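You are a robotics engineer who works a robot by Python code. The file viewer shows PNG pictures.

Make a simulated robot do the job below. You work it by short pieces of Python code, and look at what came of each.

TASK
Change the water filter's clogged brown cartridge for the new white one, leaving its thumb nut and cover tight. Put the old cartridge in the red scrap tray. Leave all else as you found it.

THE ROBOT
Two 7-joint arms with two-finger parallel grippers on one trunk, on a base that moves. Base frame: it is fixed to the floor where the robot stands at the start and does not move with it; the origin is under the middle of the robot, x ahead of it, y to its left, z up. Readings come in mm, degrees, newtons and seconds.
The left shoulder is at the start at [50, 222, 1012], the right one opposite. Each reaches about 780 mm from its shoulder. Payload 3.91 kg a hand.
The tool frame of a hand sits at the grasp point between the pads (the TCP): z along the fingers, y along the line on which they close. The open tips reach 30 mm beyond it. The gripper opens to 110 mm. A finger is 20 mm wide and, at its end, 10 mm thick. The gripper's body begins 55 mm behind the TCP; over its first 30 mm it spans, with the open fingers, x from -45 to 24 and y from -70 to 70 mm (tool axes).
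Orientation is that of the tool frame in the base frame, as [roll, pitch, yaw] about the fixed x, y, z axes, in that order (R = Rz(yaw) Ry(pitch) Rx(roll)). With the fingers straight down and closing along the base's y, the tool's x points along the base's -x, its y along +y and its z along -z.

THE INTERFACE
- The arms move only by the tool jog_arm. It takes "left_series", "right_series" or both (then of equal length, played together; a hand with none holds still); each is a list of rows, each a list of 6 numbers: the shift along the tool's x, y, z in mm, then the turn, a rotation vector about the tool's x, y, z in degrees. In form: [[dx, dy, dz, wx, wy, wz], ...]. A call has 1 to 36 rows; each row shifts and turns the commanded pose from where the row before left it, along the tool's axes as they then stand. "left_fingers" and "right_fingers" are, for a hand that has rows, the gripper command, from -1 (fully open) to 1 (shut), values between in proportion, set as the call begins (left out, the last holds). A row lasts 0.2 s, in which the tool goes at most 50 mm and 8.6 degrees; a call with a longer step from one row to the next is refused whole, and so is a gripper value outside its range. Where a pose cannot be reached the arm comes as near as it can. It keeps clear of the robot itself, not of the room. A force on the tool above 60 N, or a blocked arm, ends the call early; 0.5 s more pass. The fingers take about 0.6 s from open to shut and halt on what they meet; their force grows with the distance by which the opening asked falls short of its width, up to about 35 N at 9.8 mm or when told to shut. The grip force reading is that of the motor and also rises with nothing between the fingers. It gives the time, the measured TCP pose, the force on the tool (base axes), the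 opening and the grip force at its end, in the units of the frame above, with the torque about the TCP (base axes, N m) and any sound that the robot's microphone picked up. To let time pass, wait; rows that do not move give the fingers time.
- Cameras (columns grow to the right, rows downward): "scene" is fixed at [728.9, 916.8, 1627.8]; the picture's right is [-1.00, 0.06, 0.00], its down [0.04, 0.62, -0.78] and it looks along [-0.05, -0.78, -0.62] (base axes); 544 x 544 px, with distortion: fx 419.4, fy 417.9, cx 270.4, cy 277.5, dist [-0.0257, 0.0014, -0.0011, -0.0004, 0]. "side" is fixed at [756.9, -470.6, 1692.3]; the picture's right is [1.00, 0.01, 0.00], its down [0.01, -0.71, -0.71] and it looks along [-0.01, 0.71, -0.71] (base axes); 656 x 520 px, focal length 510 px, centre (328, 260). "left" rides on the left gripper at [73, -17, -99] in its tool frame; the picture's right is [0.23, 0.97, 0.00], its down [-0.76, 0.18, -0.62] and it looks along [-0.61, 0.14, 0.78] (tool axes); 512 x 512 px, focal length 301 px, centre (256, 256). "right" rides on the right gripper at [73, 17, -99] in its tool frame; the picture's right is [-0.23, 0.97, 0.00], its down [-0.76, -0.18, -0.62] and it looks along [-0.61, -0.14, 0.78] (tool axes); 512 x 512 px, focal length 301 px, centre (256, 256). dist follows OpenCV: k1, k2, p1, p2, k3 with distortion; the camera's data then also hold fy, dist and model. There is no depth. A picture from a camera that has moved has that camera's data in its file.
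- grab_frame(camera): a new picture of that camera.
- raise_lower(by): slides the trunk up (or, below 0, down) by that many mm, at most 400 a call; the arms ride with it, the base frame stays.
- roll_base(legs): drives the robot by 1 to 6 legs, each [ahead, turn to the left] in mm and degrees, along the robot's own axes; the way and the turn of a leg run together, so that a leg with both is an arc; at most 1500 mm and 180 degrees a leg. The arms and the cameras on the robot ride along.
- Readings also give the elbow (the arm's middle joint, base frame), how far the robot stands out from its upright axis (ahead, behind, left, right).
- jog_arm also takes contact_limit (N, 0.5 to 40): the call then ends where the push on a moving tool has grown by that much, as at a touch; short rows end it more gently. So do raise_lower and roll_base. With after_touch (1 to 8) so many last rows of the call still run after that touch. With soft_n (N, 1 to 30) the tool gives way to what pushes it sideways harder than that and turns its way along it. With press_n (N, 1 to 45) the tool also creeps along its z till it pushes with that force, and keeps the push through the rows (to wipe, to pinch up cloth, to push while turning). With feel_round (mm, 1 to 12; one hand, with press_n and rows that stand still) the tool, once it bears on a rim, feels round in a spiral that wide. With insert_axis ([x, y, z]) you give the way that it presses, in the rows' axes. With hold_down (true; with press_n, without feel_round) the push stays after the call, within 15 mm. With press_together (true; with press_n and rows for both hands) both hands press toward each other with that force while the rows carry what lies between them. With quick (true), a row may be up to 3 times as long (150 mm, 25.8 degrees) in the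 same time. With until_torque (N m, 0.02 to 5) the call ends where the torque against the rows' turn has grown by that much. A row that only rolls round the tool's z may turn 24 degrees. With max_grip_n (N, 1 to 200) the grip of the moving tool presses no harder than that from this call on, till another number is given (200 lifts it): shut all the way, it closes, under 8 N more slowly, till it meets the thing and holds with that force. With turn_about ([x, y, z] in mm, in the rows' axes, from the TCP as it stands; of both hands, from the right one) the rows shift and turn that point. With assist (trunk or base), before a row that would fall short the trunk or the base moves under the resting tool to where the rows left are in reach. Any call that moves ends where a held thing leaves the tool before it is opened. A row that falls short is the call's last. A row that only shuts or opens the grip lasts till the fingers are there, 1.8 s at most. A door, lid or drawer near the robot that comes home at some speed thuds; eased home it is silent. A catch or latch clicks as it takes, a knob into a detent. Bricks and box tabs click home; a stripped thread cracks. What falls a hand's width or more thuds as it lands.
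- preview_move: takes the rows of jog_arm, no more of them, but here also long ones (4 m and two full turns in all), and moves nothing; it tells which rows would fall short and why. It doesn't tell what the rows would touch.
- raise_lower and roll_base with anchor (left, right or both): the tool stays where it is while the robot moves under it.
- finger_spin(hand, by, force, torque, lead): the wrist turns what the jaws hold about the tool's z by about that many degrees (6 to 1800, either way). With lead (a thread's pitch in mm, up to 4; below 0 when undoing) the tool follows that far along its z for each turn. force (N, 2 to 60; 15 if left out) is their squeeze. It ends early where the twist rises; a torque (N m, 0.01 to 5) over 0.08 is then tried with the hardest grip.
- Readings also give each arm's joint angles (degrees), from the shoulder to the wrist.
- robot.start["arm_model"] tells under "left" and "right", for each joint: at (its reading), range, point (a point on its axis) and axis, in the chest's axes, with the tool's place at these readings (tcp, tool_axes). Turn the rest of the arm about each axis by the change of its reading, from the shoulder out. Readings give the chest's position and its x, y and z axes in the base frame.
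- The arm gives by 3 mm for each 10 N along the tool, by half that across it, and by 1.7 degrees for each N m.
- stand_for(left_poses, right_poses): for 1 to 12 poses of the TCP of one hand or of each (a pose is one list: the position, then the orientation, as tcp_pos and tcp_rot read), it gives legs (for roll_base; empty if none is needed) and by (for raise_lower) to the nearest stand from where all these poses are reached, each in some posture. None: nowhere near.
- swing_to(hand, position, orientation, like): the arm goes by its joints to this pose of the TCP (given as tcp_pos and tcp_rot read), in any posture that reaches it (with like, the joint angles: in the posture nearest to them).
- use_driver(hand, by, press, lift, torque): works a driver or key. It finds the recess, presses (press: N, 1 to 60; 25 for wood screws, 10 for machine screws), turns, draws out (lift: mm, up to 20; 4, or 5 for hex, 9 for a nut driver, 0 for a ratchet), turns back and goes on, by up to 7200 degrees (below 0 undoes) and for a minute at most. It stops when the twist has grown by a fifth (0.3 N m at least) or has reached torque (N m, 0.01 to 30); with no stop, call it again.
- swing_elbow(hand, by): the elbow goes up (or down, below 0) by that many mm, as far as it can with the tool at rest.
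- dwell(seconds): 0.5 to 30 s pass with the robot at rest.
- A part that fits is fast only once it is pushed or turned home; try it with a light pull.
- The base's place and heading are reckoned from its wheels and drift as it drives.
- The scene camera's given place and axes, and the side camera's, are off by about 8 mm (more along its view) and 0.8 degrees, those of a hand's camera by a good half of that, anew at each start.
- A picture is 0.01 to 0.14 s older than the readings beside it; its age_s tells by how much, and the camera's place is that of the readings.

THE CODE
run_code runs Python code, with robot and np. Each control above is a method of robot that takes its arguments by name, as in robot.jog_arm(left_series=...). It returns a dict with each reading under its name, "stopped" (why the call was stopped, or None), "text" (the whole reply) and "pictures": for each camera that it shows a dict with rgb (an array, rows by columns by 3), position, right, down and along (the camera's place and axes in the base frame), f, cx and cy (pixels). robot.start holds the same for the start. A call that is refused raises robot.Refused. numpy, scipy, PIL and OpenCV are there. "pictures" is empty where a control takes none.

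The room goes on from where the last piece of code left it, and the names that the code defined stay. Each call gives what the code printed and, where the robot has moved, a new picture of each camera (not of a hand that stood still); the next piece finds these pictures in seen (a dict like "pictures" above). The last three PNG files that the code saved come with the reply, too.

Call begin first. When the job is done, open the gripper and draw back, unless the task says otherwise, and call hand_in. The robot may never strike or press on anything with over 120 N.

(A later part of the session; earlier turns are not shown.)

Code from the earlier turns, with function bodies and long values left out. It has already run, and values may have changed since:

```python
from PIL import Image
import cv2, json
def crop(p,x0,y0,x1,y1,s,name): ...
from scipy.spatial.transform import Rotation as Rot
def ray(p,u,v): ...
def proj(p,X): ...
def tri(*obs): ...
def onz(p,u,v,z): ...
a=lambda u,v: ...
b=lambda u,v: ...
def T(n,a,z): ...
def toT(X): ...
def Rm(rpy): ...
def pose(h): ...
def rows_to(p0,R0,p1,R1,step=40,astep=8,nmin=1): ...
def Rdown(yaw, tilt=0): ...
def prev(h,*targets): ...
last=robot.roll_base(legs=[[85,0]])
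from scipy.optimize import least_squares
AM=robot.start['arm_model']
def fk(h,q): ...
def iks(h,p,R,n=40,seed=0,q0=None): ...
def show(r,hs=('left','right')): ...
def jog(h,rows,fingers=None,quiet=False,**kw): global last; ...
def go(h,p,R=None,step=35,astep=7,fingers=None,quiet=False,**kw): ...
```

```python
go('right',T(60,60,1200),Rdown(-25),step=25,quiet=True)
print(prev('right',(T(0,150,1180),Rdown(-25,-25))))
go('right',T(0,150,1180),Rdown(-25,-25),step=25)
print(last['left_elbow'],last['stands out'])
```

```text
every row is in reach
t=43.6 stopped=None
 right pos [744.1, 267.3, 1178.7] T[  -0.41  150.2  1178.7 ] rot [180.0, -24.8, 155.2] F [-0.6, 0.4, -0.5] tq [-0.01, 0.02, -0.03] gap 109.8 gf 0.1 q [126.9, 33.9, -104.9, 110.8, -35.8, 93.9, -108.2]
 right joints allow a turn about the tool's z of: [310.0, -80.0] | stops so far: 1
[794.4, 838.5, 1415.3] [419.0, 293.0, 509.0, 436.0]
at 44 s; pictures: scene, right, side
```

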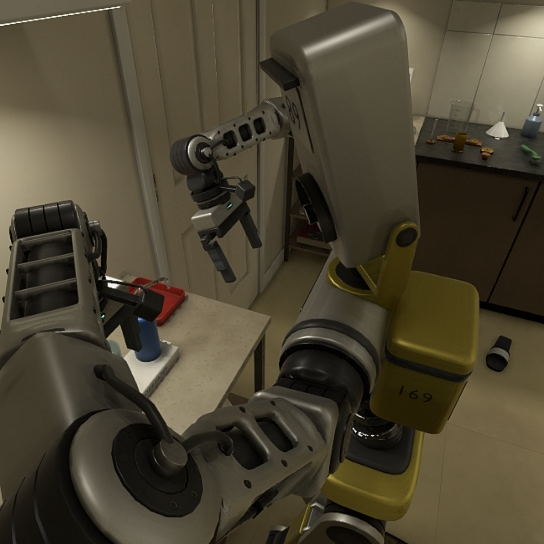

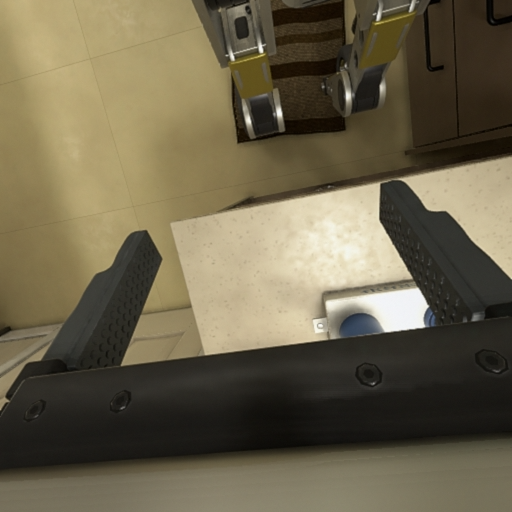

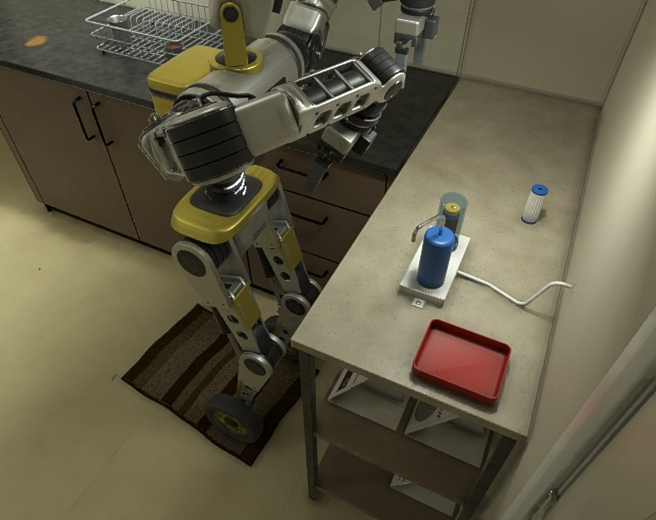

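```python
print(prev('right',(T(100,200,1230),Rdown(-25)),(T(100,250,1260),Rdown(65,70))))
go('right',T(100,200,1230),Rdown(-25),step=25,quiet=True)
go('right',T(100,250,1260),Rdown(65,70),step=25)
```

```text
right hand would fall short: row 8 (row 8: joint 7 at its end (1 is at the shoulder); short by 9.0 mm and 17.0 degrees; another posture of the arm reaches the last pose; with assist the robot looks for a place from which the rows are in reach)
t=48.4 stopped=None
 right pos [873.6, 305.5, 1255.7] T[ 100.81  239.55 1255.7 ] rot [165.0, 59.0, -142.2] F [0.4, 0.1, 0.2] tq [-0.01, -0.01, 0.02] gap 109.8 gf 0.0 q [71.8, 32.2, -37.1, 116.2, -84.1, 74.8, -172.5]
 right hand out of reach, approached as far as the arm can: row 14 (row 14: joint 7 at its end (1 is at the shoulder); short by 2.0 mm and 5.0 degrees) | right joints allow a turn about the tool's z of: [350.0, 0.0] | stops so far: 1
at 48 s; pictures: scene, right, side
```

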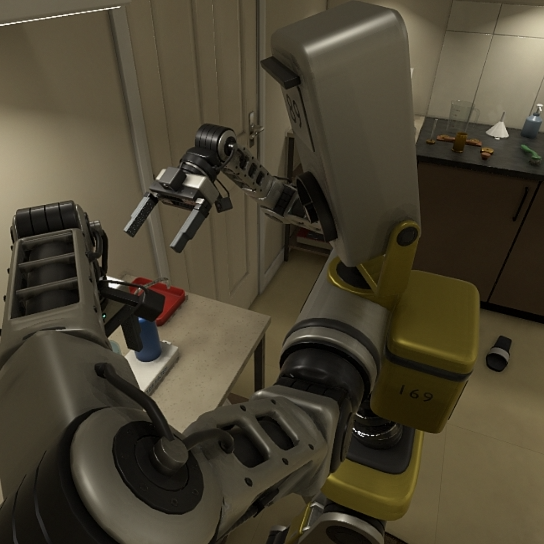

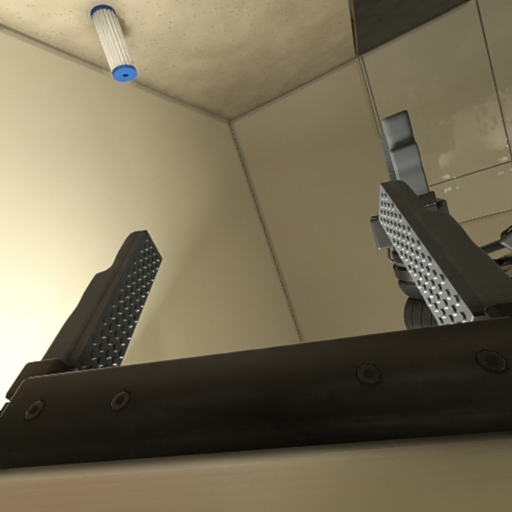

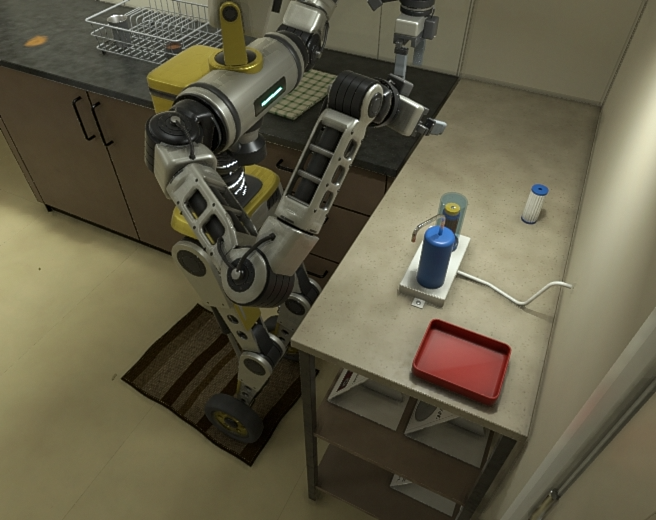

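```python
go('right',T(80,150,1230),Rdown(-25),step=25,quiet=True)
go('right',T(40,30,1200),Rdown(-25),step=25)
def rpy(R): return [float(x) for x in Rot.from_matrix(R).as_euler('xyz',degrees=True)]
try:
    last=robot.swing_to(hand='left',position=[float(x) for x in T(60,480,1220)],orientation=rpy(Rdown(-25)),like=[118,48,-92,115,-66,101,-120]); show(last)
except robot.Refused as e: print(e)
```

```text
t=53.1 stopped=None
 right pos [731.6, 141.1, 1199.1] T[  41.59   30.54 1199.1 ] rot [179.8, 0.2, 155.3] F [-0.1, -0.2, -0.5] tq [0.03, -0.02, 0.0] gap 109.8 gf 0.0 q [117.6, 58.5, -84.3, 119.5, -62.1, 107.3, -114.1]
 right joints allow a turn about the tool's z of: [300.0, -60.0] | stops so far: 1
t=58.1 stopped=None
 left pos [938.6, 541.3, 1220.7] T[  60.06  480.72 1220.7 ] rot [180.0, -0.2, 155.1] F [-0.7, 0.1, -0.2] tq [0.02, -0.04, 0.0] gap 110.0 gf 0.1 q [128.3, 55.3, -95.3, 112.2, -59.4, 105.7, -119.9]
 right pos [731.5, 141.5, 1199.0] T[  41.33   30.86 1199.  ] rot [179.9, 0.1, 155.3] F [-0.2, -0.5, 1.1] tq [0.02, 0.0, -0.03] gap 109.8 gf 0.0 q [118.8, 58.4, -85.3, 119.3, -61.6, 107.1, -114.2]
 stops so far: 1
at 58 s; pictures: scene, right, left, side
```

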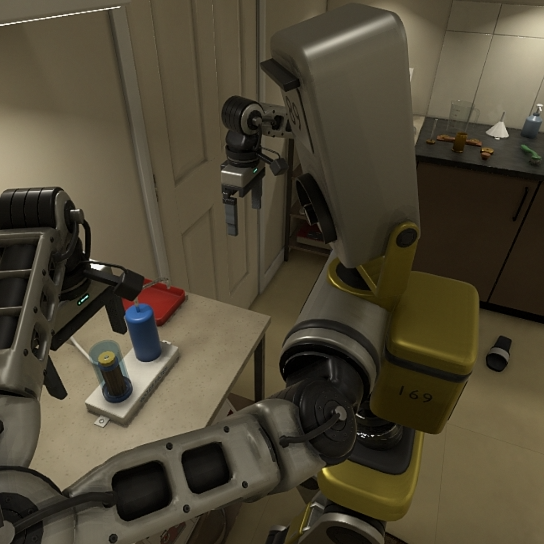

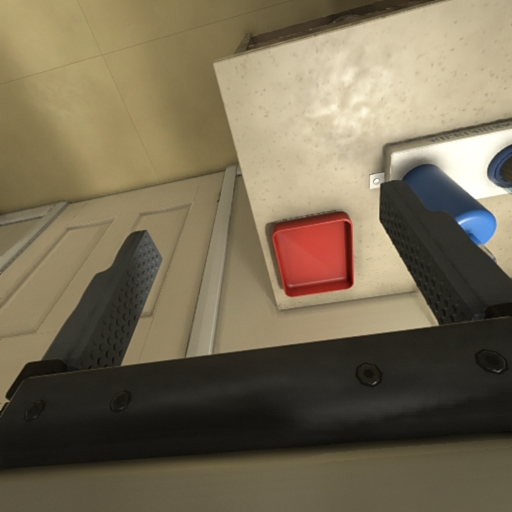

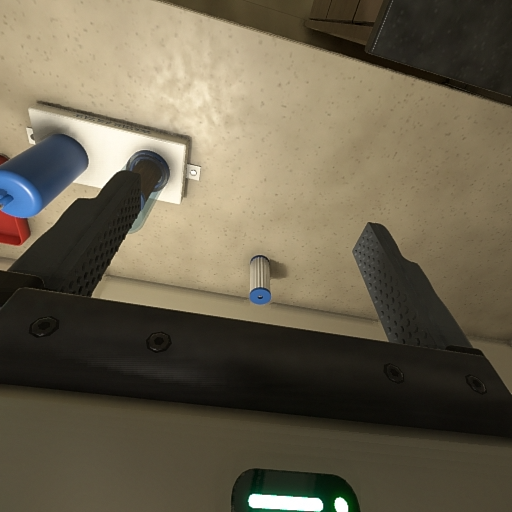

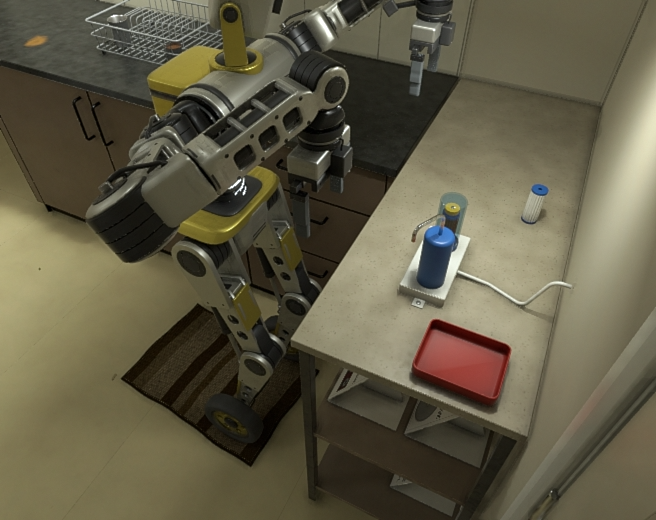

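```python
last=robot.roll_base(legs=[[65,0]],contact_limit=10); show(last); print(last['robot x, y, heading'],toT(last['chest position']))
```

```text
t=60.6 stopped=stopped in leg 1: the robot was blocked (the scanner: something stands in the base's way); the commanded pose is now the measured one
 left pos [941.6, 540.2, 1220.5] T[  63.25  481.   1220.5 ] rot [180.0, -0.2, 155.1] F [0.0, 0.2, -1.0] tq [-0.01, 0.03, -0.01] gap 110.0 gf 0.1 q [128.2, 55.3, -95.3, 112.3, -59.3, 105.6, -119.8]
 right pos [735.2, 139.9, 1198.7] T[  45.36   30.97 1198.7 ] rot [179.9, 0.1, 155.3] F [0.2, -0.2, -0.1] tq [0.0, -0.01, -0.03] gap 109.8 gf 0.0 q [118.8, 58.4, -85.3, 119.3, -61.6, 107.1, -114.2]
 stops so far: 2 | stopped in leg 1: the robot was blocked (the scanner: something stands in the base's way); the commanded pose is now the measured one
[531.5, 481.7, -24.8] [-285.91  252.53 1209.7 ]
at 61 s; pictures: scene, side
```

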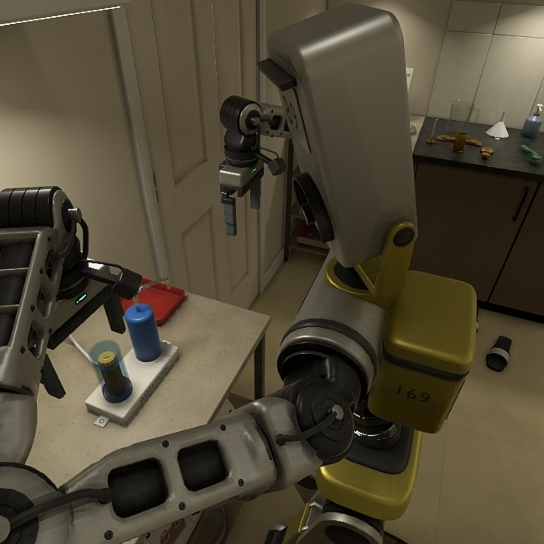

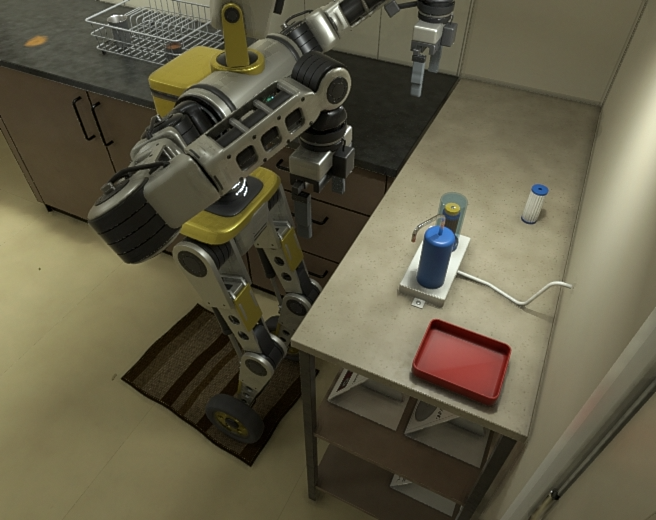

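```python
shots=[]
def snap(h,name=None):
    g=robot.grab_frame(camera=h); p=g['pictures'][h]
    p=dict(p); p['tcp'],p['R']=pose(h); p['h']=h
    shots.append(p)
    if name: Image.fromarray(p['rgb']).resize((1024,1024),Image.BICUBIC).save(name)
    return p
go('left',T(197,355,1200),Rdown(-25),step=25,quiet=True)
go('left',T(197,355,1090),Rdown(-25),step=20,contact_limit=8)
p=snap('left','a.png'); print(len(shots)-1,proj(p,[1010,370,1009]))
```

```text
t=67.4 stopped=None
 left pos [1010.3, 369.2, 1092.8] T[ 197.78  355.05 1092.8 ] rot [179.6, 0.3, 155.1] F [0.3, -0.2, 1.2] tq [0.0, 0.03, -0.01] gap 110.0 gf 0.0 q [108.8, 25.9, -103.2, 86.5, -73.2, 86.5, -121.9]
 left joints allow a turn about the tool's z of: [50.0, -310.0] | stops so far: 2
0 [255.52 170.13]
at 67 s; pictures: scene, left, side, a.png
```

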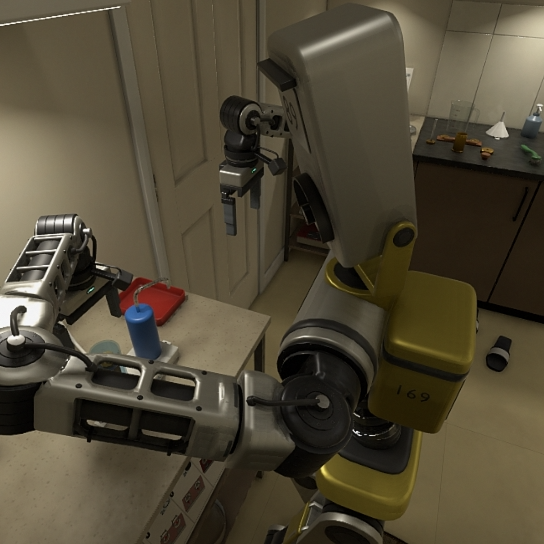

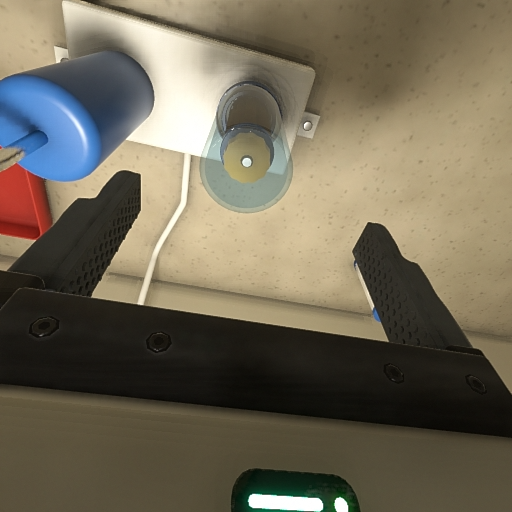

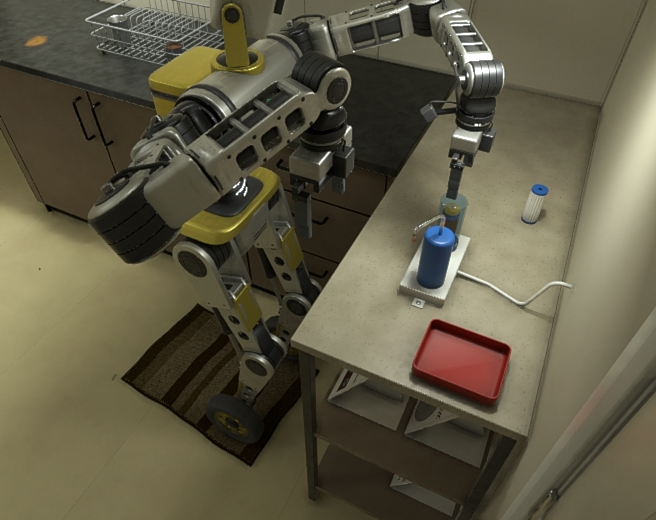

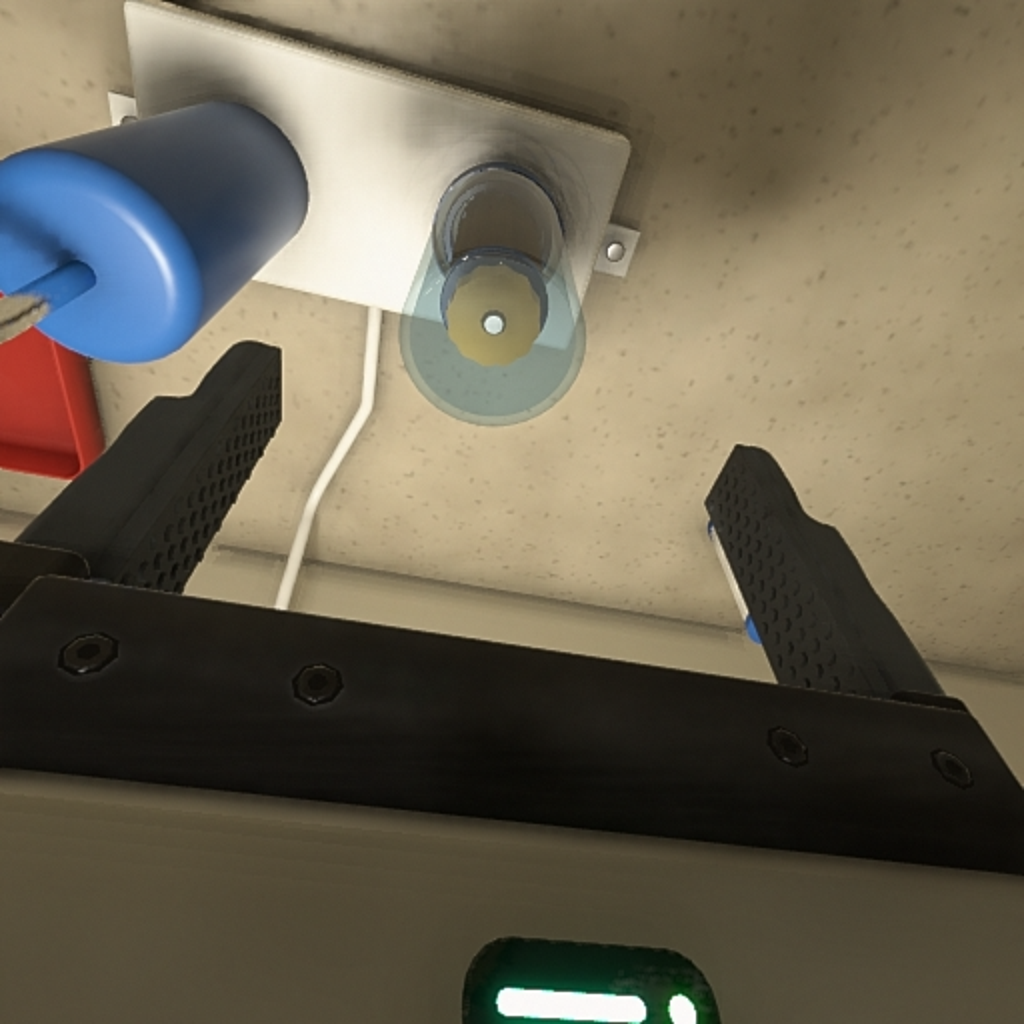

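```python
for yaw,n,a_,z,tilt in [(35,197,355,1092,0),(95,197,355,1092,0),(155,197,355,1092,0),(215,197,355,1092,0),(155,230,380,1160,0),(65,180,400,1130,0),(-25,130,400,1100,0),(-25,120,355,1075,20),(-25,230,355,1170,0)]:
    go('left',T(n,a_,z),Rdown(yaw,tilt),step=25,quiet=True)
    robot.dwell(seconds=0.5); last=robot.dwell(seconds=0.5)
    snap('left')
W=Image.new('RGB',(5*400,2*400))
for i,p in enumerate(shots):
    u,v=proj(p,[1008,364,1010]); 
    W.paste(Image.fromarray(p['rgb']).crop((int(u)-80,int(v)-80,int(u)+80,int(v)+80)).resize((400,400),Image.BICUBIC),((i%5)*400,(i//5)*400))
W.save('a.png')
```

```text
at 96 s; pictures: scene, left, side, a.png
```

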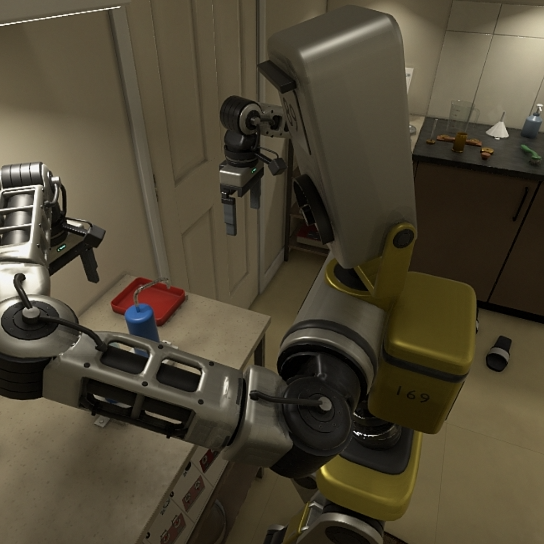

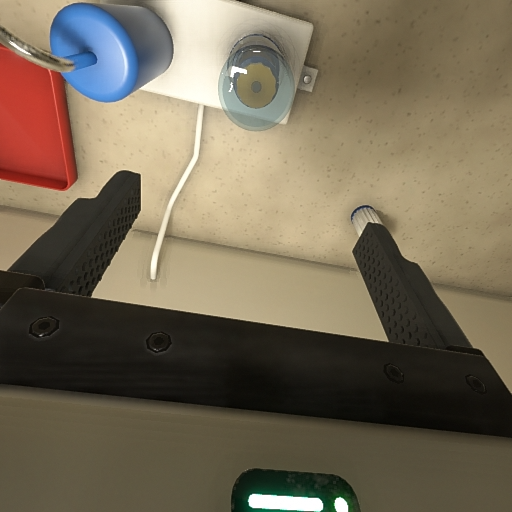

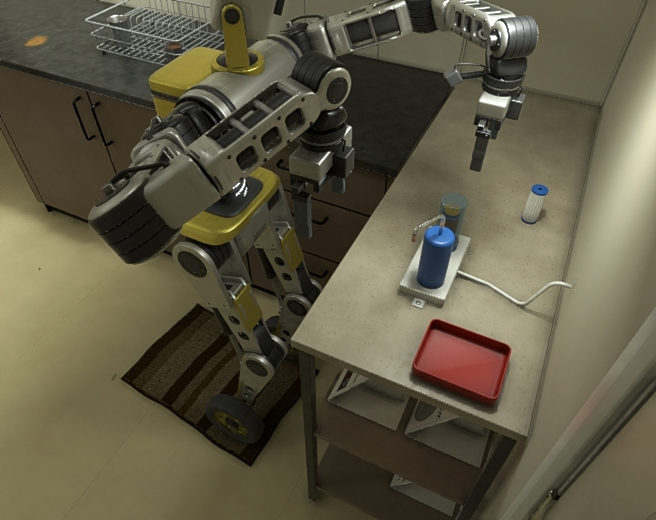

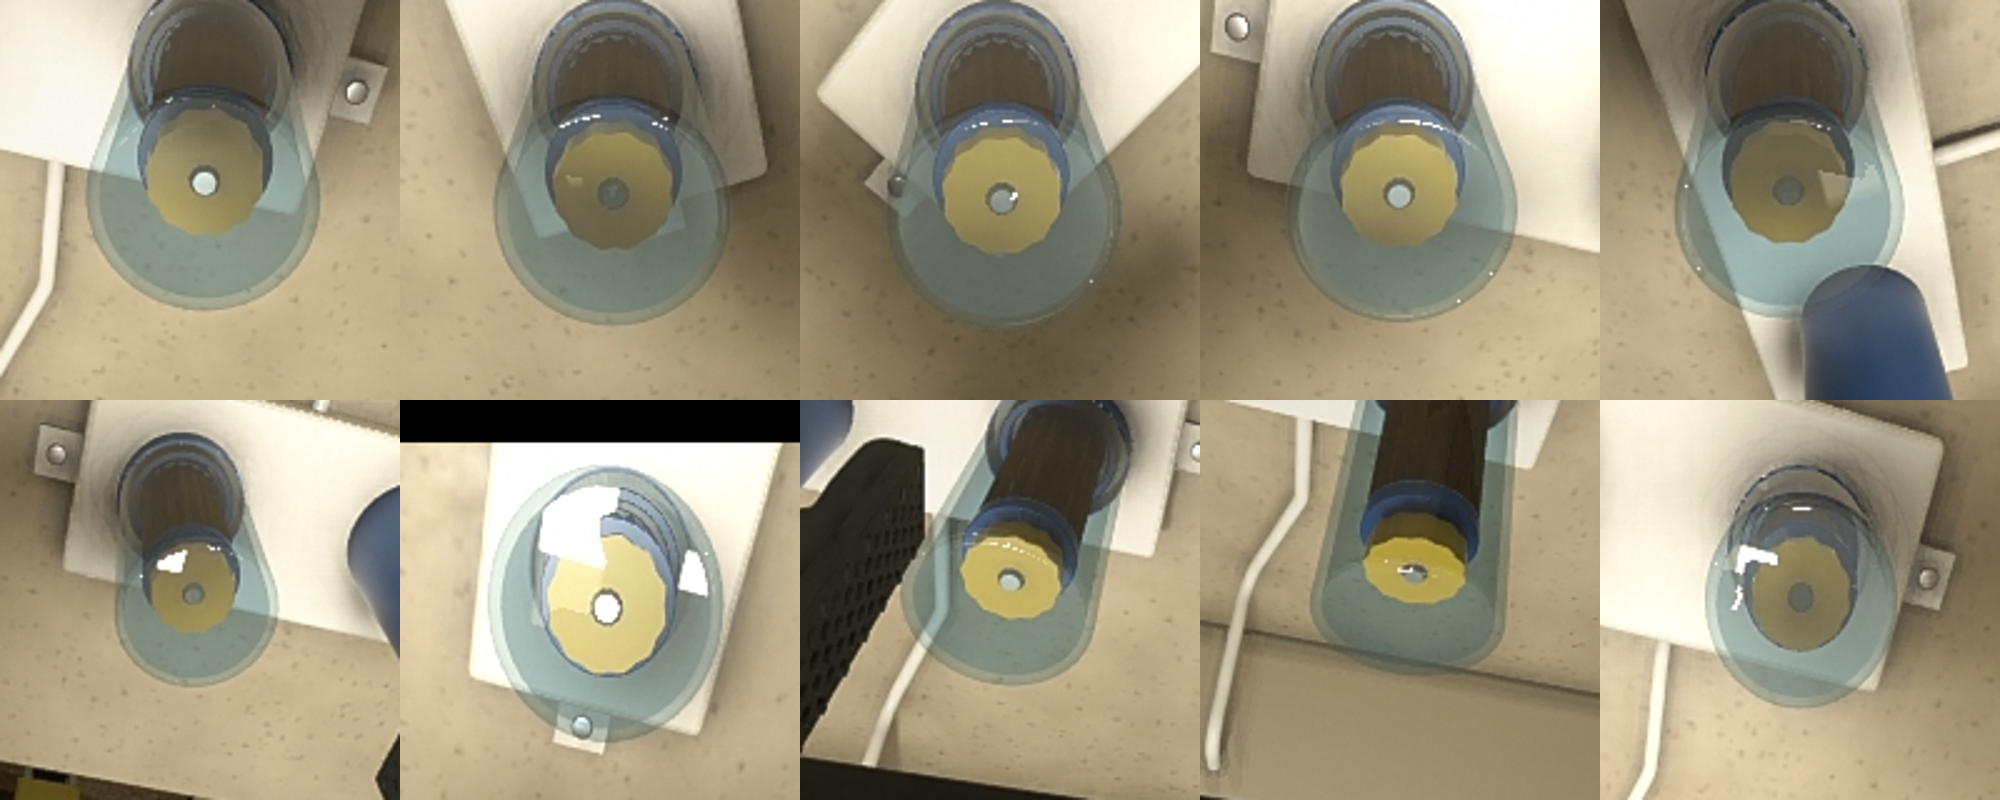

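```python
def org(i):
    u,v=proj(shots[i],[1008,364,1010]); return np.array([int(u)-80,int(v)-80])
hole={0:(204,181),1:(213,193),2:(202,198),3:(199,194),4:(188,190),5:(193,194),6:(206,207),7:(211,179),8:(213,172),9:(200,197)}
scr={0:(356,91),2:(98,186),3:(37,26),5:(56,54),6:(182,327),9:(329,178)}
obs=[[(i,org(i)+np.array(v)/2.5) for i,v in d.items()] for d in (hole,scr)]
def corr(p,c):
    B=np.array([p['right'],p['down'],p['along']]).T
    U,_,Vt=np.linalg.svd(B);B=U@Vt
    B2=B@Rot.from_rotvec(np.radians(c[3:6])).as_matrix()
    q=dict(p);q['position']=p['position']+B@c[:3];q['right'],q['down'],q['along']=B2.T
    return q
def res0(x):
    c=x[:6];out=[c[:3]/4*0.5,c[3:]/0.5*0.5]
    for k,o in enumerate(obs):
        for i,uv in o: out.append(proj(corr(shots[i],c),x[6+3*k:9+3*k])-uv)
    return np.concatenate(out)
s=least_squares(res0,np.r_[np.zeros(6),1008,364,1010,1040,430,875]);print(s.x,s.fun[6:].reshape(-1,2))
c0=s.x[:6]
# speckle matching on orthophotos of the counter
def ortho(p,z,x0=850,y0=200,w=450,h=500,sc=1.5):
    xs,ys=np.meshgrid(x0+np.arange(int(w*sc))/sc,y0+np.arange(int(h*sc))/sc)
    X=np.stack([xs,ys,np.full_like(xs,z)],-1).reshape(-1,3)
    uv=proj(p,X).astype(np.float32)-0.5
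    uv[(X-p['position'])@p['along']<10]=-10
    return cv2.remap(p['rgb'],uv[:,0].reshape(xs.shape),uv[:,1].reshape(xs.shape),cv2.INTER_CUBIC)
W=np.concatenate([ortho(corr(shots[i],c0),870) for i in (0,3,7)],1);Image.fromarray(W).save('a.png')
```

```text
[  -0.44   -0.71   -0.8     0.23    0.07    0.35 1006.47  365.42  997.26
 1033.47  421.73  860.3 ] [[ 0.74  0.66]
 [-1.32 -0.78]
 [ 0.54 -0.48]
 [-1.58  0.76]
 [ 1.11 -0.63]
 [ 0.87  0.57]
 [ 0.84  0.51]
 [ 0.86  0.46]
 [-1.6  -0.29]
 [ 0.53 -0.7 ]
 [-0.1   0.51]
 [ 0.39 -1.08]
 [-1.29  0.49]
 [ 0.41 -0.08]
 [-0.01  0.47]
 [-0.4  -0.4 ]]
at 96 s; pictures: none, as the robot has not moved
```

```python
def ptsmatch(i,j,c,z=857):
    A_=ortho(corr(shots[i],c),z,800,150,550,600);B_=ortho(corr(shots[j],c),z,800,150,550,600)
    def hp(I):
        g=cv2.cvtColor(I,cv2.COLOR_RGB2GRAY).astype(np.float32);b=cv2.GaussianBlur(g,(0,0),6)
        hsv=cv2.cvtColor(I,cv2.COLOR_RGB2HSV)
        m=((hsv[...,0]>14)&(hsv[...,0]<28)&(hsv[...,1]>45)&(hsv[...,1]<130)&(hsv[...,2]>70)).astype(np.uint8)
        m=cv2.erode(cv2.morphologyEx(m,cv2.MORPH_CLOSE,np.ones((5,5))),np.ones((61,61)))
        return (cv2.GaussianBlur(g,(0,0),1.0)-b)/(b+5),m
    a1,m1=hp(A_);b1,m2=hp(B_);out=[]
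    for y in range(40,a1.shape[0]-40,40):
        for x in range(40,a1.shape[1]-40,40):
            if not(m1[y,x] and m2[y,x]):continue
            r=cv2.matchTemplate(b1[y-36:y+37,x-36:x+37],a1[y-24:y+25,x-24:x+25],cv2.TM_CCOEFF_NORMED)
            _,mx,_,(u,v)=cv2.minMaxLoc(r)
            if mx<0.6 or not(0<u<24 and 0<v<24):continue
            du=0.5*(r[v,u-1]-r[v,u+1])/(r[v,u-1]-2*r[v,u]+r[v,u+1]);dv=0.5*(r[v-1,u]-r[v+1,u])/(r[v-1,u]-2*r[v,u]+r[v+1,u])
            Xa=np.array([800+x/1.5,150+y/1.5,z]);Xb=Xa+np.array([u-12+du,v-12+dv,0])/1.5
            out.append((i,j,proj(corr(shots[i],c),Xa),proj(corr(shots[j],c),Xb)))
    return out
M=[]
for i in range(10):
    for j in range(i+1,10): M+=ptsmatch(i,j,c0)
print(len(M))
def rays(p,uv):
    return p['along']+np.outer((uv[:,0]-256)/p['f'],p['right'])+np.outer((uv[:,1]-256)/p['f'],p['down'])
G={}
for i,j,a_,b_ in M: G.setdefault((i,j),[]).append(np.r_[a_,b_])
G={k:np.array(v) for k,v in G.items()}
def cam(i,x):
    q=corr(shots[i],x[:6]);e=x[13+6*i:19+6*i];Rr=Rot.from_rotvec(np.radians(e[3:])).as_matrix()
    q['position']=shots[i]['tcp']+Rr@(q['position']-shots[i]['tcp'])+e[:3]
    for k in('right','down','along'):q[k]=Rr@q[k]
    return q
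def res1(x):
    C=[cam(i,x) for i in range(10)];out=[x[:3]/4,x[3:6]/0.5,(x[13:].reshape(-1,6)/[.5,.5,.5,.12,.12,.12]).ravel()]
    for k,o in enumerate(obs):
        for i,uv in o: out.append((proj(C[i],x[6+3*k:9+3*k])-uv)/0.4)
    for (i,j),v in G.items():
        d=rays(C[i],v[:,:2]);X=C[i]['position']+d*((x[12]-C[i]['position'][2])/d[:,2])[:,None]
        out.append(((proj(C[j],X)-v[:,2:])/0.5).ravel())
    return np.concatenate(out)
s1=least_squares(res1,np.r_[s.x,857,np.zeros(60)],loss='soft_l1');print(s1.x[:13]);print(s1.x[13:].reshape(-1,6));print(np.median(np.abs(s1.fun[100:])))
cL=s1.x[:6]
```

```text
2209
[  -0.05   -1.15   -1.96   -0.05    0.07    0.09 1006.73  365.31  997.95
 1033.25  421.5   865.46  861.83]
[[ 0.62  0.13  0.4  -0.02 -0.07 -0.08]
 [ 0.49 -1.19  0.08 -0.02 -0.03  0.05]
 [-0.01  0.13 -1.4  -0.05  0.04 -0.02]
 [-0.02  1.09  0.11  0.1   0.04  0.05]
 [ 0.88 -0.09 -0.35  0.04 -0.08  0.07]
 [-0.67 -0.34 -1.29 -0.03  0.01  0.07]
 [-0.14  0.03  0.39  0.05  0.   -0.02]
 [-0.02  0.52  0.28  0.01 -0.02 -0.03]
 [-0.3  -1.71 -0.04 -0.06  0.05 -0.07]
 [-0.45  0.23  0.23  0.1   0.02 -0.05]]
0.06623552566369995
at 96 s; pictures: none, as the robot has not moved
```

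```python
ROD=s1.x[6:8].copy(); ZT=861.8
C=[cam(i,s1.x) for i in range(10)]
def circ(c,r,z,n=72):
    t=np.linspace(0,2*np.pi,n);return np.c_[c[0]+r*np.cos(t),c[1]+r*np.sin(t),np.full(n,z)]
def overlay(p,circles,box,sc,pts=()):
    x0,y0,x1,y1=box
    im=np.array(Image.fromarray(p['rgb']).crop(box).resize((int((x1-x0)*sc),int((y1-y0)*sc)),Image.BICUBIC))
    for X in circles:
        for u,v in (proj(p,X)-[x0,y0])*sc: cv2.circle(im,(int(u),int(v)),1,(255,0,0),-1)
    for X in pts:
        u,v=(proj(p,X)-[x0,y0])*sc; cv2.drawMarker(im,(int(u),int(v)),(0,255,0),cv2.MARKER_CROSS,12,1)
    return im
def fitcirc(ob,x0,fix=None):
    def f(x):
        c=ROD if fix else x[2:4]
        return [np.min(np.linalg.norm(proj(p,circ(c,x[0],x[1],1500))-uv,axis=1)) for p,uv in ob]
    s=least_squares(f,x0,diff_step=1e-3 if False else None,x_scale=1.0);return s.x,np.array(s.fun)
ob=[(C[i],org(i)+np.array(v)/2.5) for i,v in [(0,(87,200)),(0,(320,202)),(0,(203,310)),(1,(95,208)),(1,(330,210)),(1,(212,325)),(3,(86,212)),(3,(317,210)),(3,(200,322)),(8,(210,273)),(8,(111,200)),(8,(304,205)),(7,(210,285)),(7,(101,185)),(6,(88,205)),(6,(322,205)),(6,(205,67))]]
print(fitcirc(ob,[28,1016],fix=True))
cs=[circ(ROD,28,1017),circ(ROD,16.5,998),circ(ROD,19,986),circ(ROD,30,895)]
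Image.fromarray(np.concatenate([overlay(C[i],cs,tuple(org(i)+[10,-70])+tuple(org(i)+[150,140]),4.5) for i in (3,7,8)],1)).save('a.png')
```

```text
(array([  28.53, 1016.25]), array([0.37, 0.36, 0.13, 0.42, 0.24, 0.26, 0.07, 0.13, 0.26, 0.49, 0.54,
       1.72, 0.39, 0.1 , 0.04, 0.36, 0.68]))
at 96 s; pictures: a.png
```

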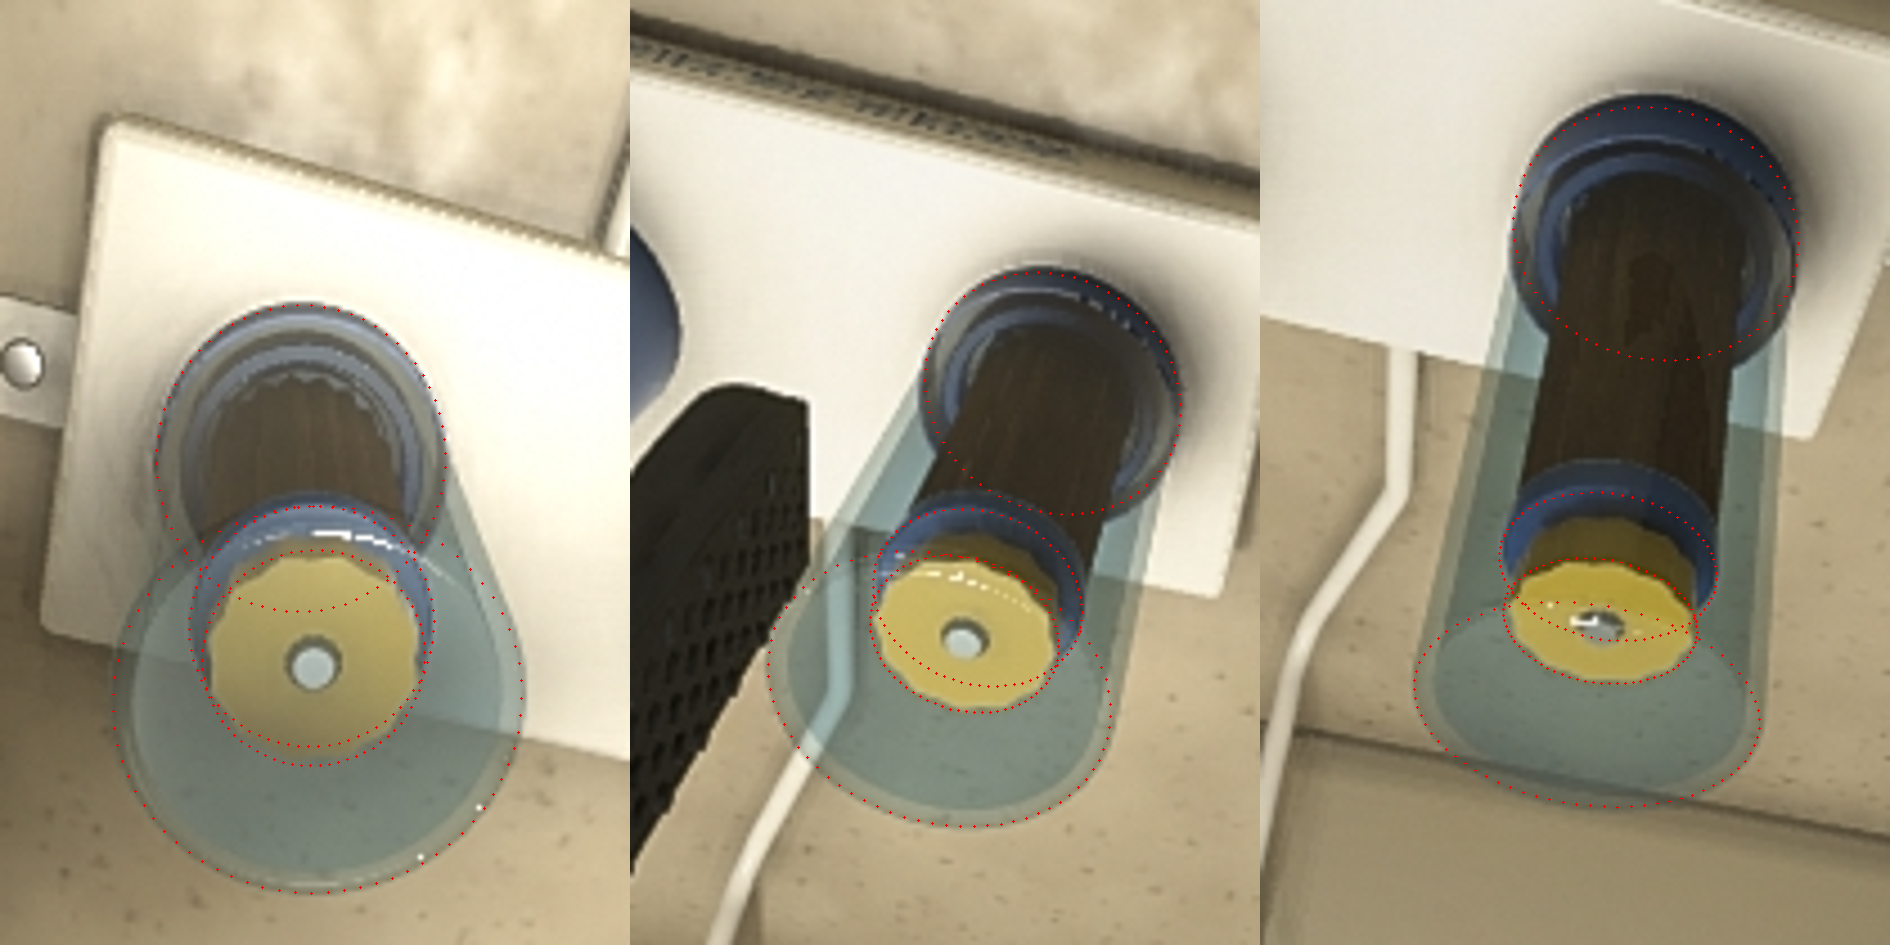

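```python
def RZ(z,d=(0,0)): return np.r_[ROD+np.array(d),z]
def cs_(h='left'):
    return corr(snap(h),cL if h=='left' else np.zeros(6))
go('left',RZ(1080),Rdown(-60),step=25,quiet=True)
go('left',RZ(1060),Rdown(-60),step=15,quiet=True)
go('left',RZ(996),Rdown(-60),step=15,contact_limit=6)
go('left',RZ(996),Rdown(-60),step=15)
p=cs_()
Image.fromarray(overlay(p,[circ(ROD,28.5,1016.3),circ(ROD,16,998)],(100,100,420,420),3,[p['tcp']])).save('a.png')
```

```text
t=101.2 stopped=None
 left pos [1005.7, 364.5, 997.8] T[195.6  348.85 997.8 ] rot [179.9, 0.0, 119.8] F [0.0, 0.1, -0.4] tq [-0.03, 0.02, 0.01] gap 110.0 gf 0.0 q [95.2, 25.7, -102.1, 87.8, -84.9, 80.5, -154.1]
 left joints allow a turn about the tool's z of: [10.0, -330.0] | stops so far: 2
t=101.7 stopped=None
 left pos [1006.8, 366.0, 995.4] T[195.96 350.67 995.4 ] rot [-179.5, 0.2, 119.7] F [-0.9, -0.4, 0.2] tq [0.02, 0.02, 0.02] gap 110.0 gf 0.0 q [94.8, 26.2, -101.9, 87.7, -84.7, 80.0, -154.9]
 left joints allow a turn about the tool's z of: [10.0, -330.0] | stops so far: 2
at 102 s; pictures: scene, left, side, a.png
```

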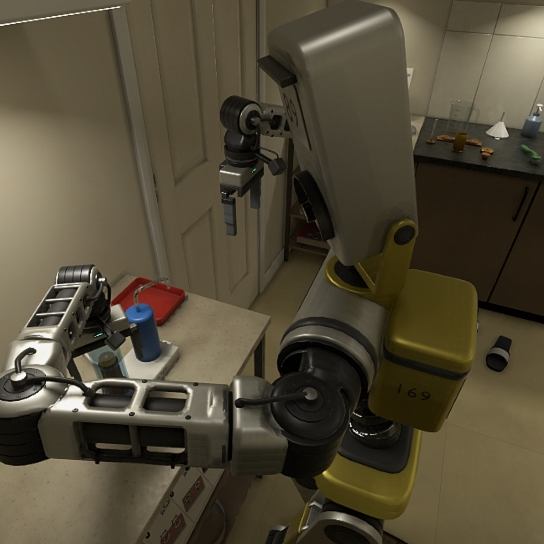

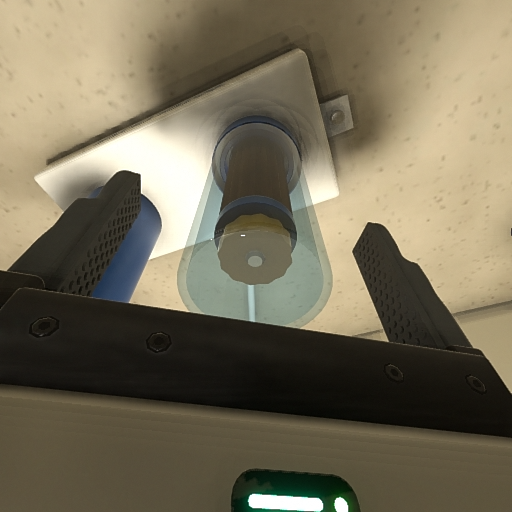

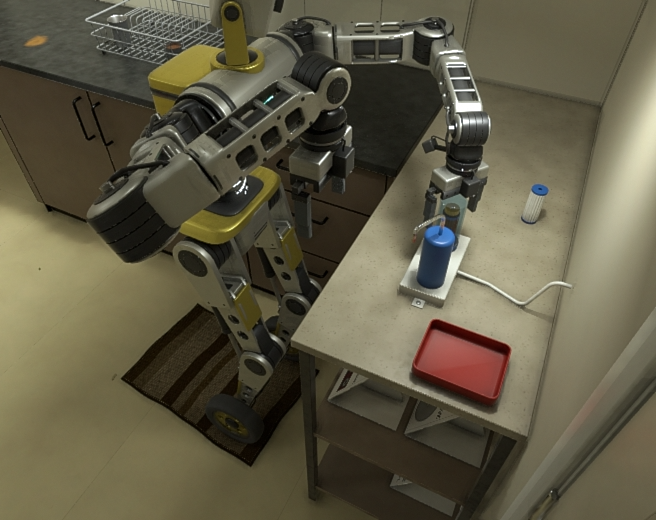

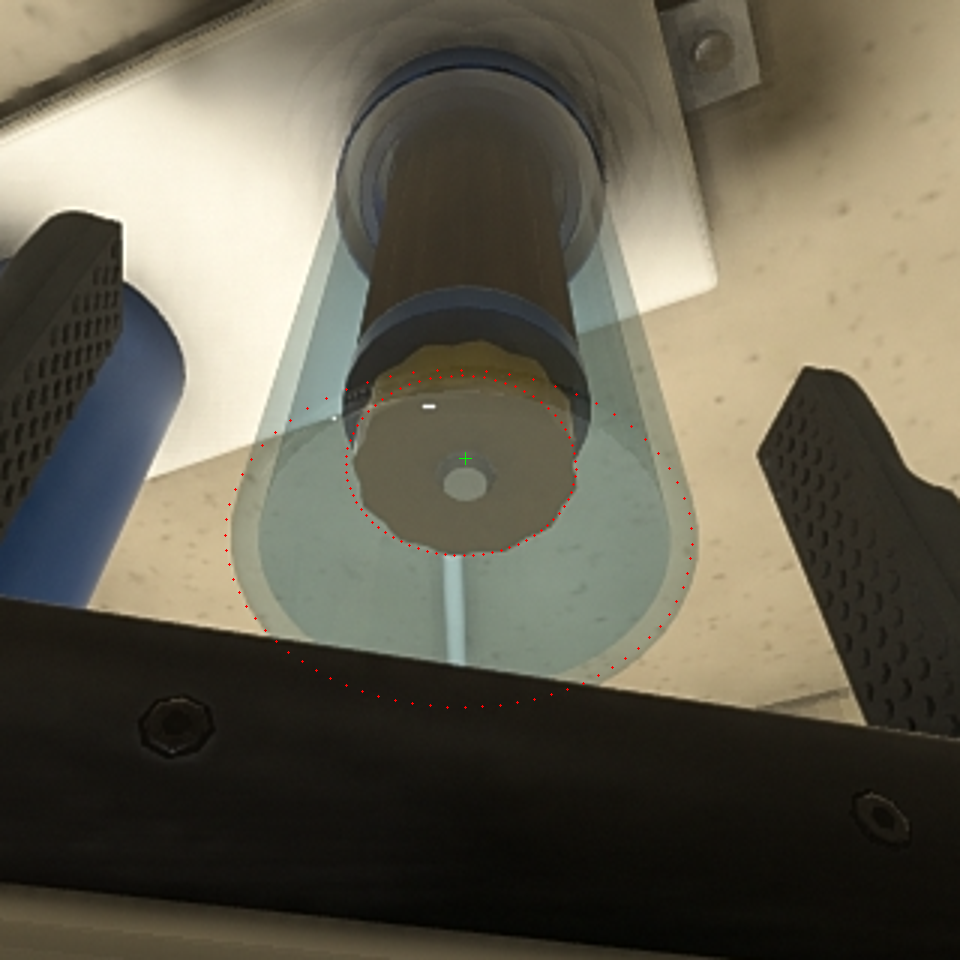

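```python
Z6=[0,0,0,0,0,0]
jog('left',[Z6]*6,fingers=1)
for k in range(3):
    jog('left',[[0,0,-0.03,0,0,-4]]*3)
```

```text
t=103.5 stopped=None
 left pos [1006.3, 365.5, 995.5] T[195.72 350.01 995.5 ] rot [-179.5, 0.0, 119.6] F [0.2, 0.2, -0.4] tq [-0.02, 0.01, 0.01] gap 57.3 gf 34.7 q [94.9, 26.1, -102.0, 87.8, -84.9, 80.1, -154.7]
 left_mean force: [0.02, -0.24, -0.06] | right_mean force: [0.06, 0.19, 0.0] | left joints allow a turn about the tool's z of: [10.0, -330.0] | stops so far: 2
t=104.4 stopped=None
 left pos [1007.0, 365.3, 996.2] T[196.44 350.12 996.2 ] rot [-179.7, 0.1, 131.5] F [0.5, -0.8, -0.5] tq [-0.04, -0.01, -0.24] gap 57.3 gf 34.8 q [94.9, 26.1, -102.1, 87.9, -84.9, 80.0, -143.0]
 left joints allow a turn about the tool's z of: [30.0, -330.0] | stops so far: 2
t=105.4 stopped=None
 left pos [1006.9, 365.1, 996.3] T[196.43 349.9  996.3 ] rot [-179.6, 0.1, 143.8] F [-1.8, -3.5, -0.9] tq [0.0, -0.01, -0.11] gap 57.3 gf 35.2 q [95.0, 26.2, -102.1, 88.0, -84.9, 79.8, -130.5]
 left joints allow a turn about the tool's z of: [40.0, -320.0] | stops so far: 2
t=106.5 stopped=None
 left pos [1006.7, 364.9, 996.4] T[196.33 349.63 996.4 ] rot [-179.6, 0.2, 155.8] F [-2.2, -2.0, -0.3] tq [0.02, -0.03, -0.08] gap 57.3 gf 34.6 q [95.1, 26.1, -102.2, 88.0, -84.9, 79.8, -118.2]
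 left joints allow a turn about the tool's z of: [50.0, -300.0] | stops so far: 2
at 106 s; pictures: scene, left, side
```

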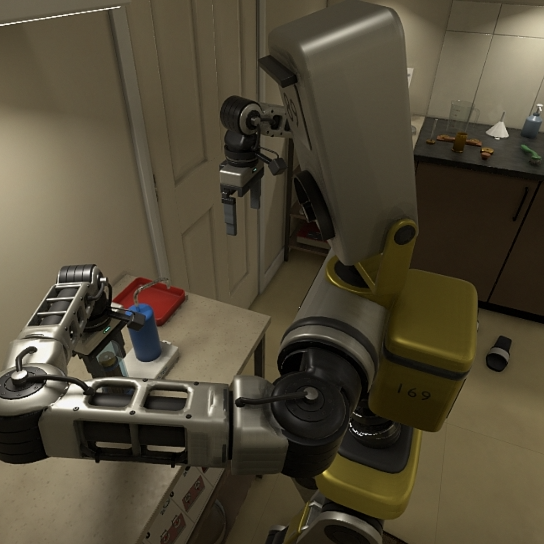

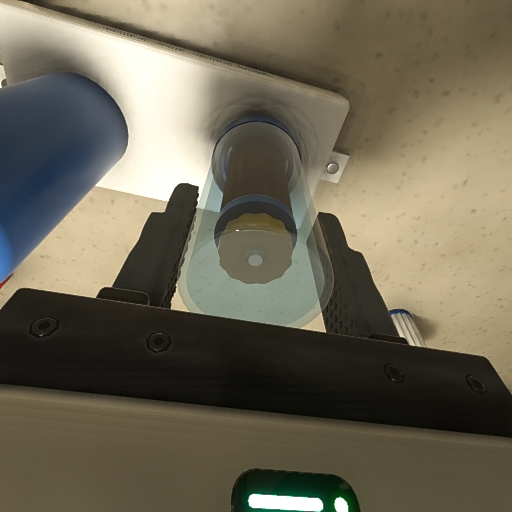

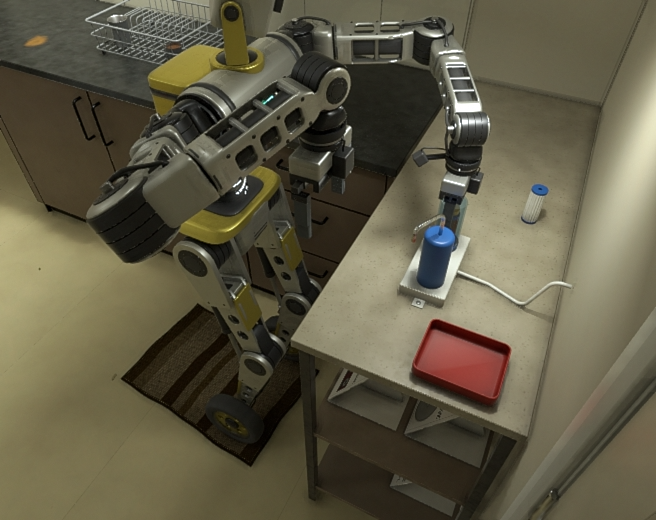

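```python
def mf(h='left'): return np.array(last.get(h+'_mean force',last[h+'_wrist_force']),float)
def twist(h,total,step=30,fz=-3,pitch=3,per=7.5,tqmax=None,gain=0.7,**kw):
    n=int(round(abs(total)/step));sg=np.sign(total)
    for k in range(n):
        p,R=pose(h);F=mf(h)
        d=np.r_[0.15*gain*F[:2],np.clip(0.3*gain*(F[2]-fz),-1,1)-sg*pitch*step/360]
        m=int(np.ceil(step/per));rows=[];Rk=R.copy()
        for i in range(m):
            rows.append([float(x) for x in np.r_[Rk.T@d/m,0,0,sg*step/m]]);Rk=Rk@Rot.from_euler('z',sg*step/m,degrees=True).as_matrix()
        r=jog(h,rows+[Z6]*3,quiet=True,**kw)
        print(r[h+'_tcp_pos'],r[h+'_tcp_rot'],'F',mf(h),'tq',r[h+'_ft_torque'],'q7',r[h+'_joint angles'][6],r[h+'_finger_gap'],[l for l in r['text'].split('\n') if 'sound' in l or 'micro' in l or 'reach' in l])
        if r['stopped'] or (tqmax and abs(r[h+'_ft_torque'][2])>tqmax):break
twist('left',-270)
```

```text
[1006.0, 363.8, 995.5] [-179.6, 0.1, -173.9] F [-1.07 -3.46  0.29] tq [0.0, -0.29, -0.04] q7 -88.3 57.3 []
[1006.2, 363.5, 995.7] [-179.6, 0.0, -144.3] F [-1.05 -5.27 -2.06] tq [0.05, -0.27, -0.03] q7 -58.5 57.3 []
[1007.7, 363.3, 997.2] [-179.6, 0.0, -114.3] F [-0.32 -2.43 -1.89] tq [0.05, -0.28, -0.04] q7 -28.8 57.3 []
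[1007.6, 364.1, 995.2] [-179.7, 0.0, -84.0] F [ 1.69 -4.42 -2.17] tq [0.28, -0.26, -0.05] q7 1.2 57.3 []
[1008.9, 363.5, 996.6] [-179.7, 0.0, -53.7] F [ 3.24 -2.78 -1.11] tq [0.27, -0.2, -0.03] q7 31.0 57.3 []
[1008.8, 364.8, 997.8] [-179.8, -0.1, -24.0] F [ 2.85 -0.68 -3.58] tq [0.23, -0.29, -0.02] q7 60.4 57.3 []
[1009.7, 363.7, 996.2] [-179.7, 0.0, 5.8] F [ 4.19  2.41 -3.73] tq [0.19, -0.01, -0.02] q7 89.5 57.3 []
[1009.0, 365.1, 996.9] [-179.8, 0.0, 36.1] F [ 1.99  2.86 -1.93] tq [0.2, -0.02, -0.01] q7 119.1 57.3 []
[1008.5, 365.5, 997.2] [-179.7, 0.1, 66.1] F [-0.66  2.97 -3.32] tq [0.15, -0.09, -0.06] q7 148.5 57.3 []
at 120 s; pictures: scene, left, side
```

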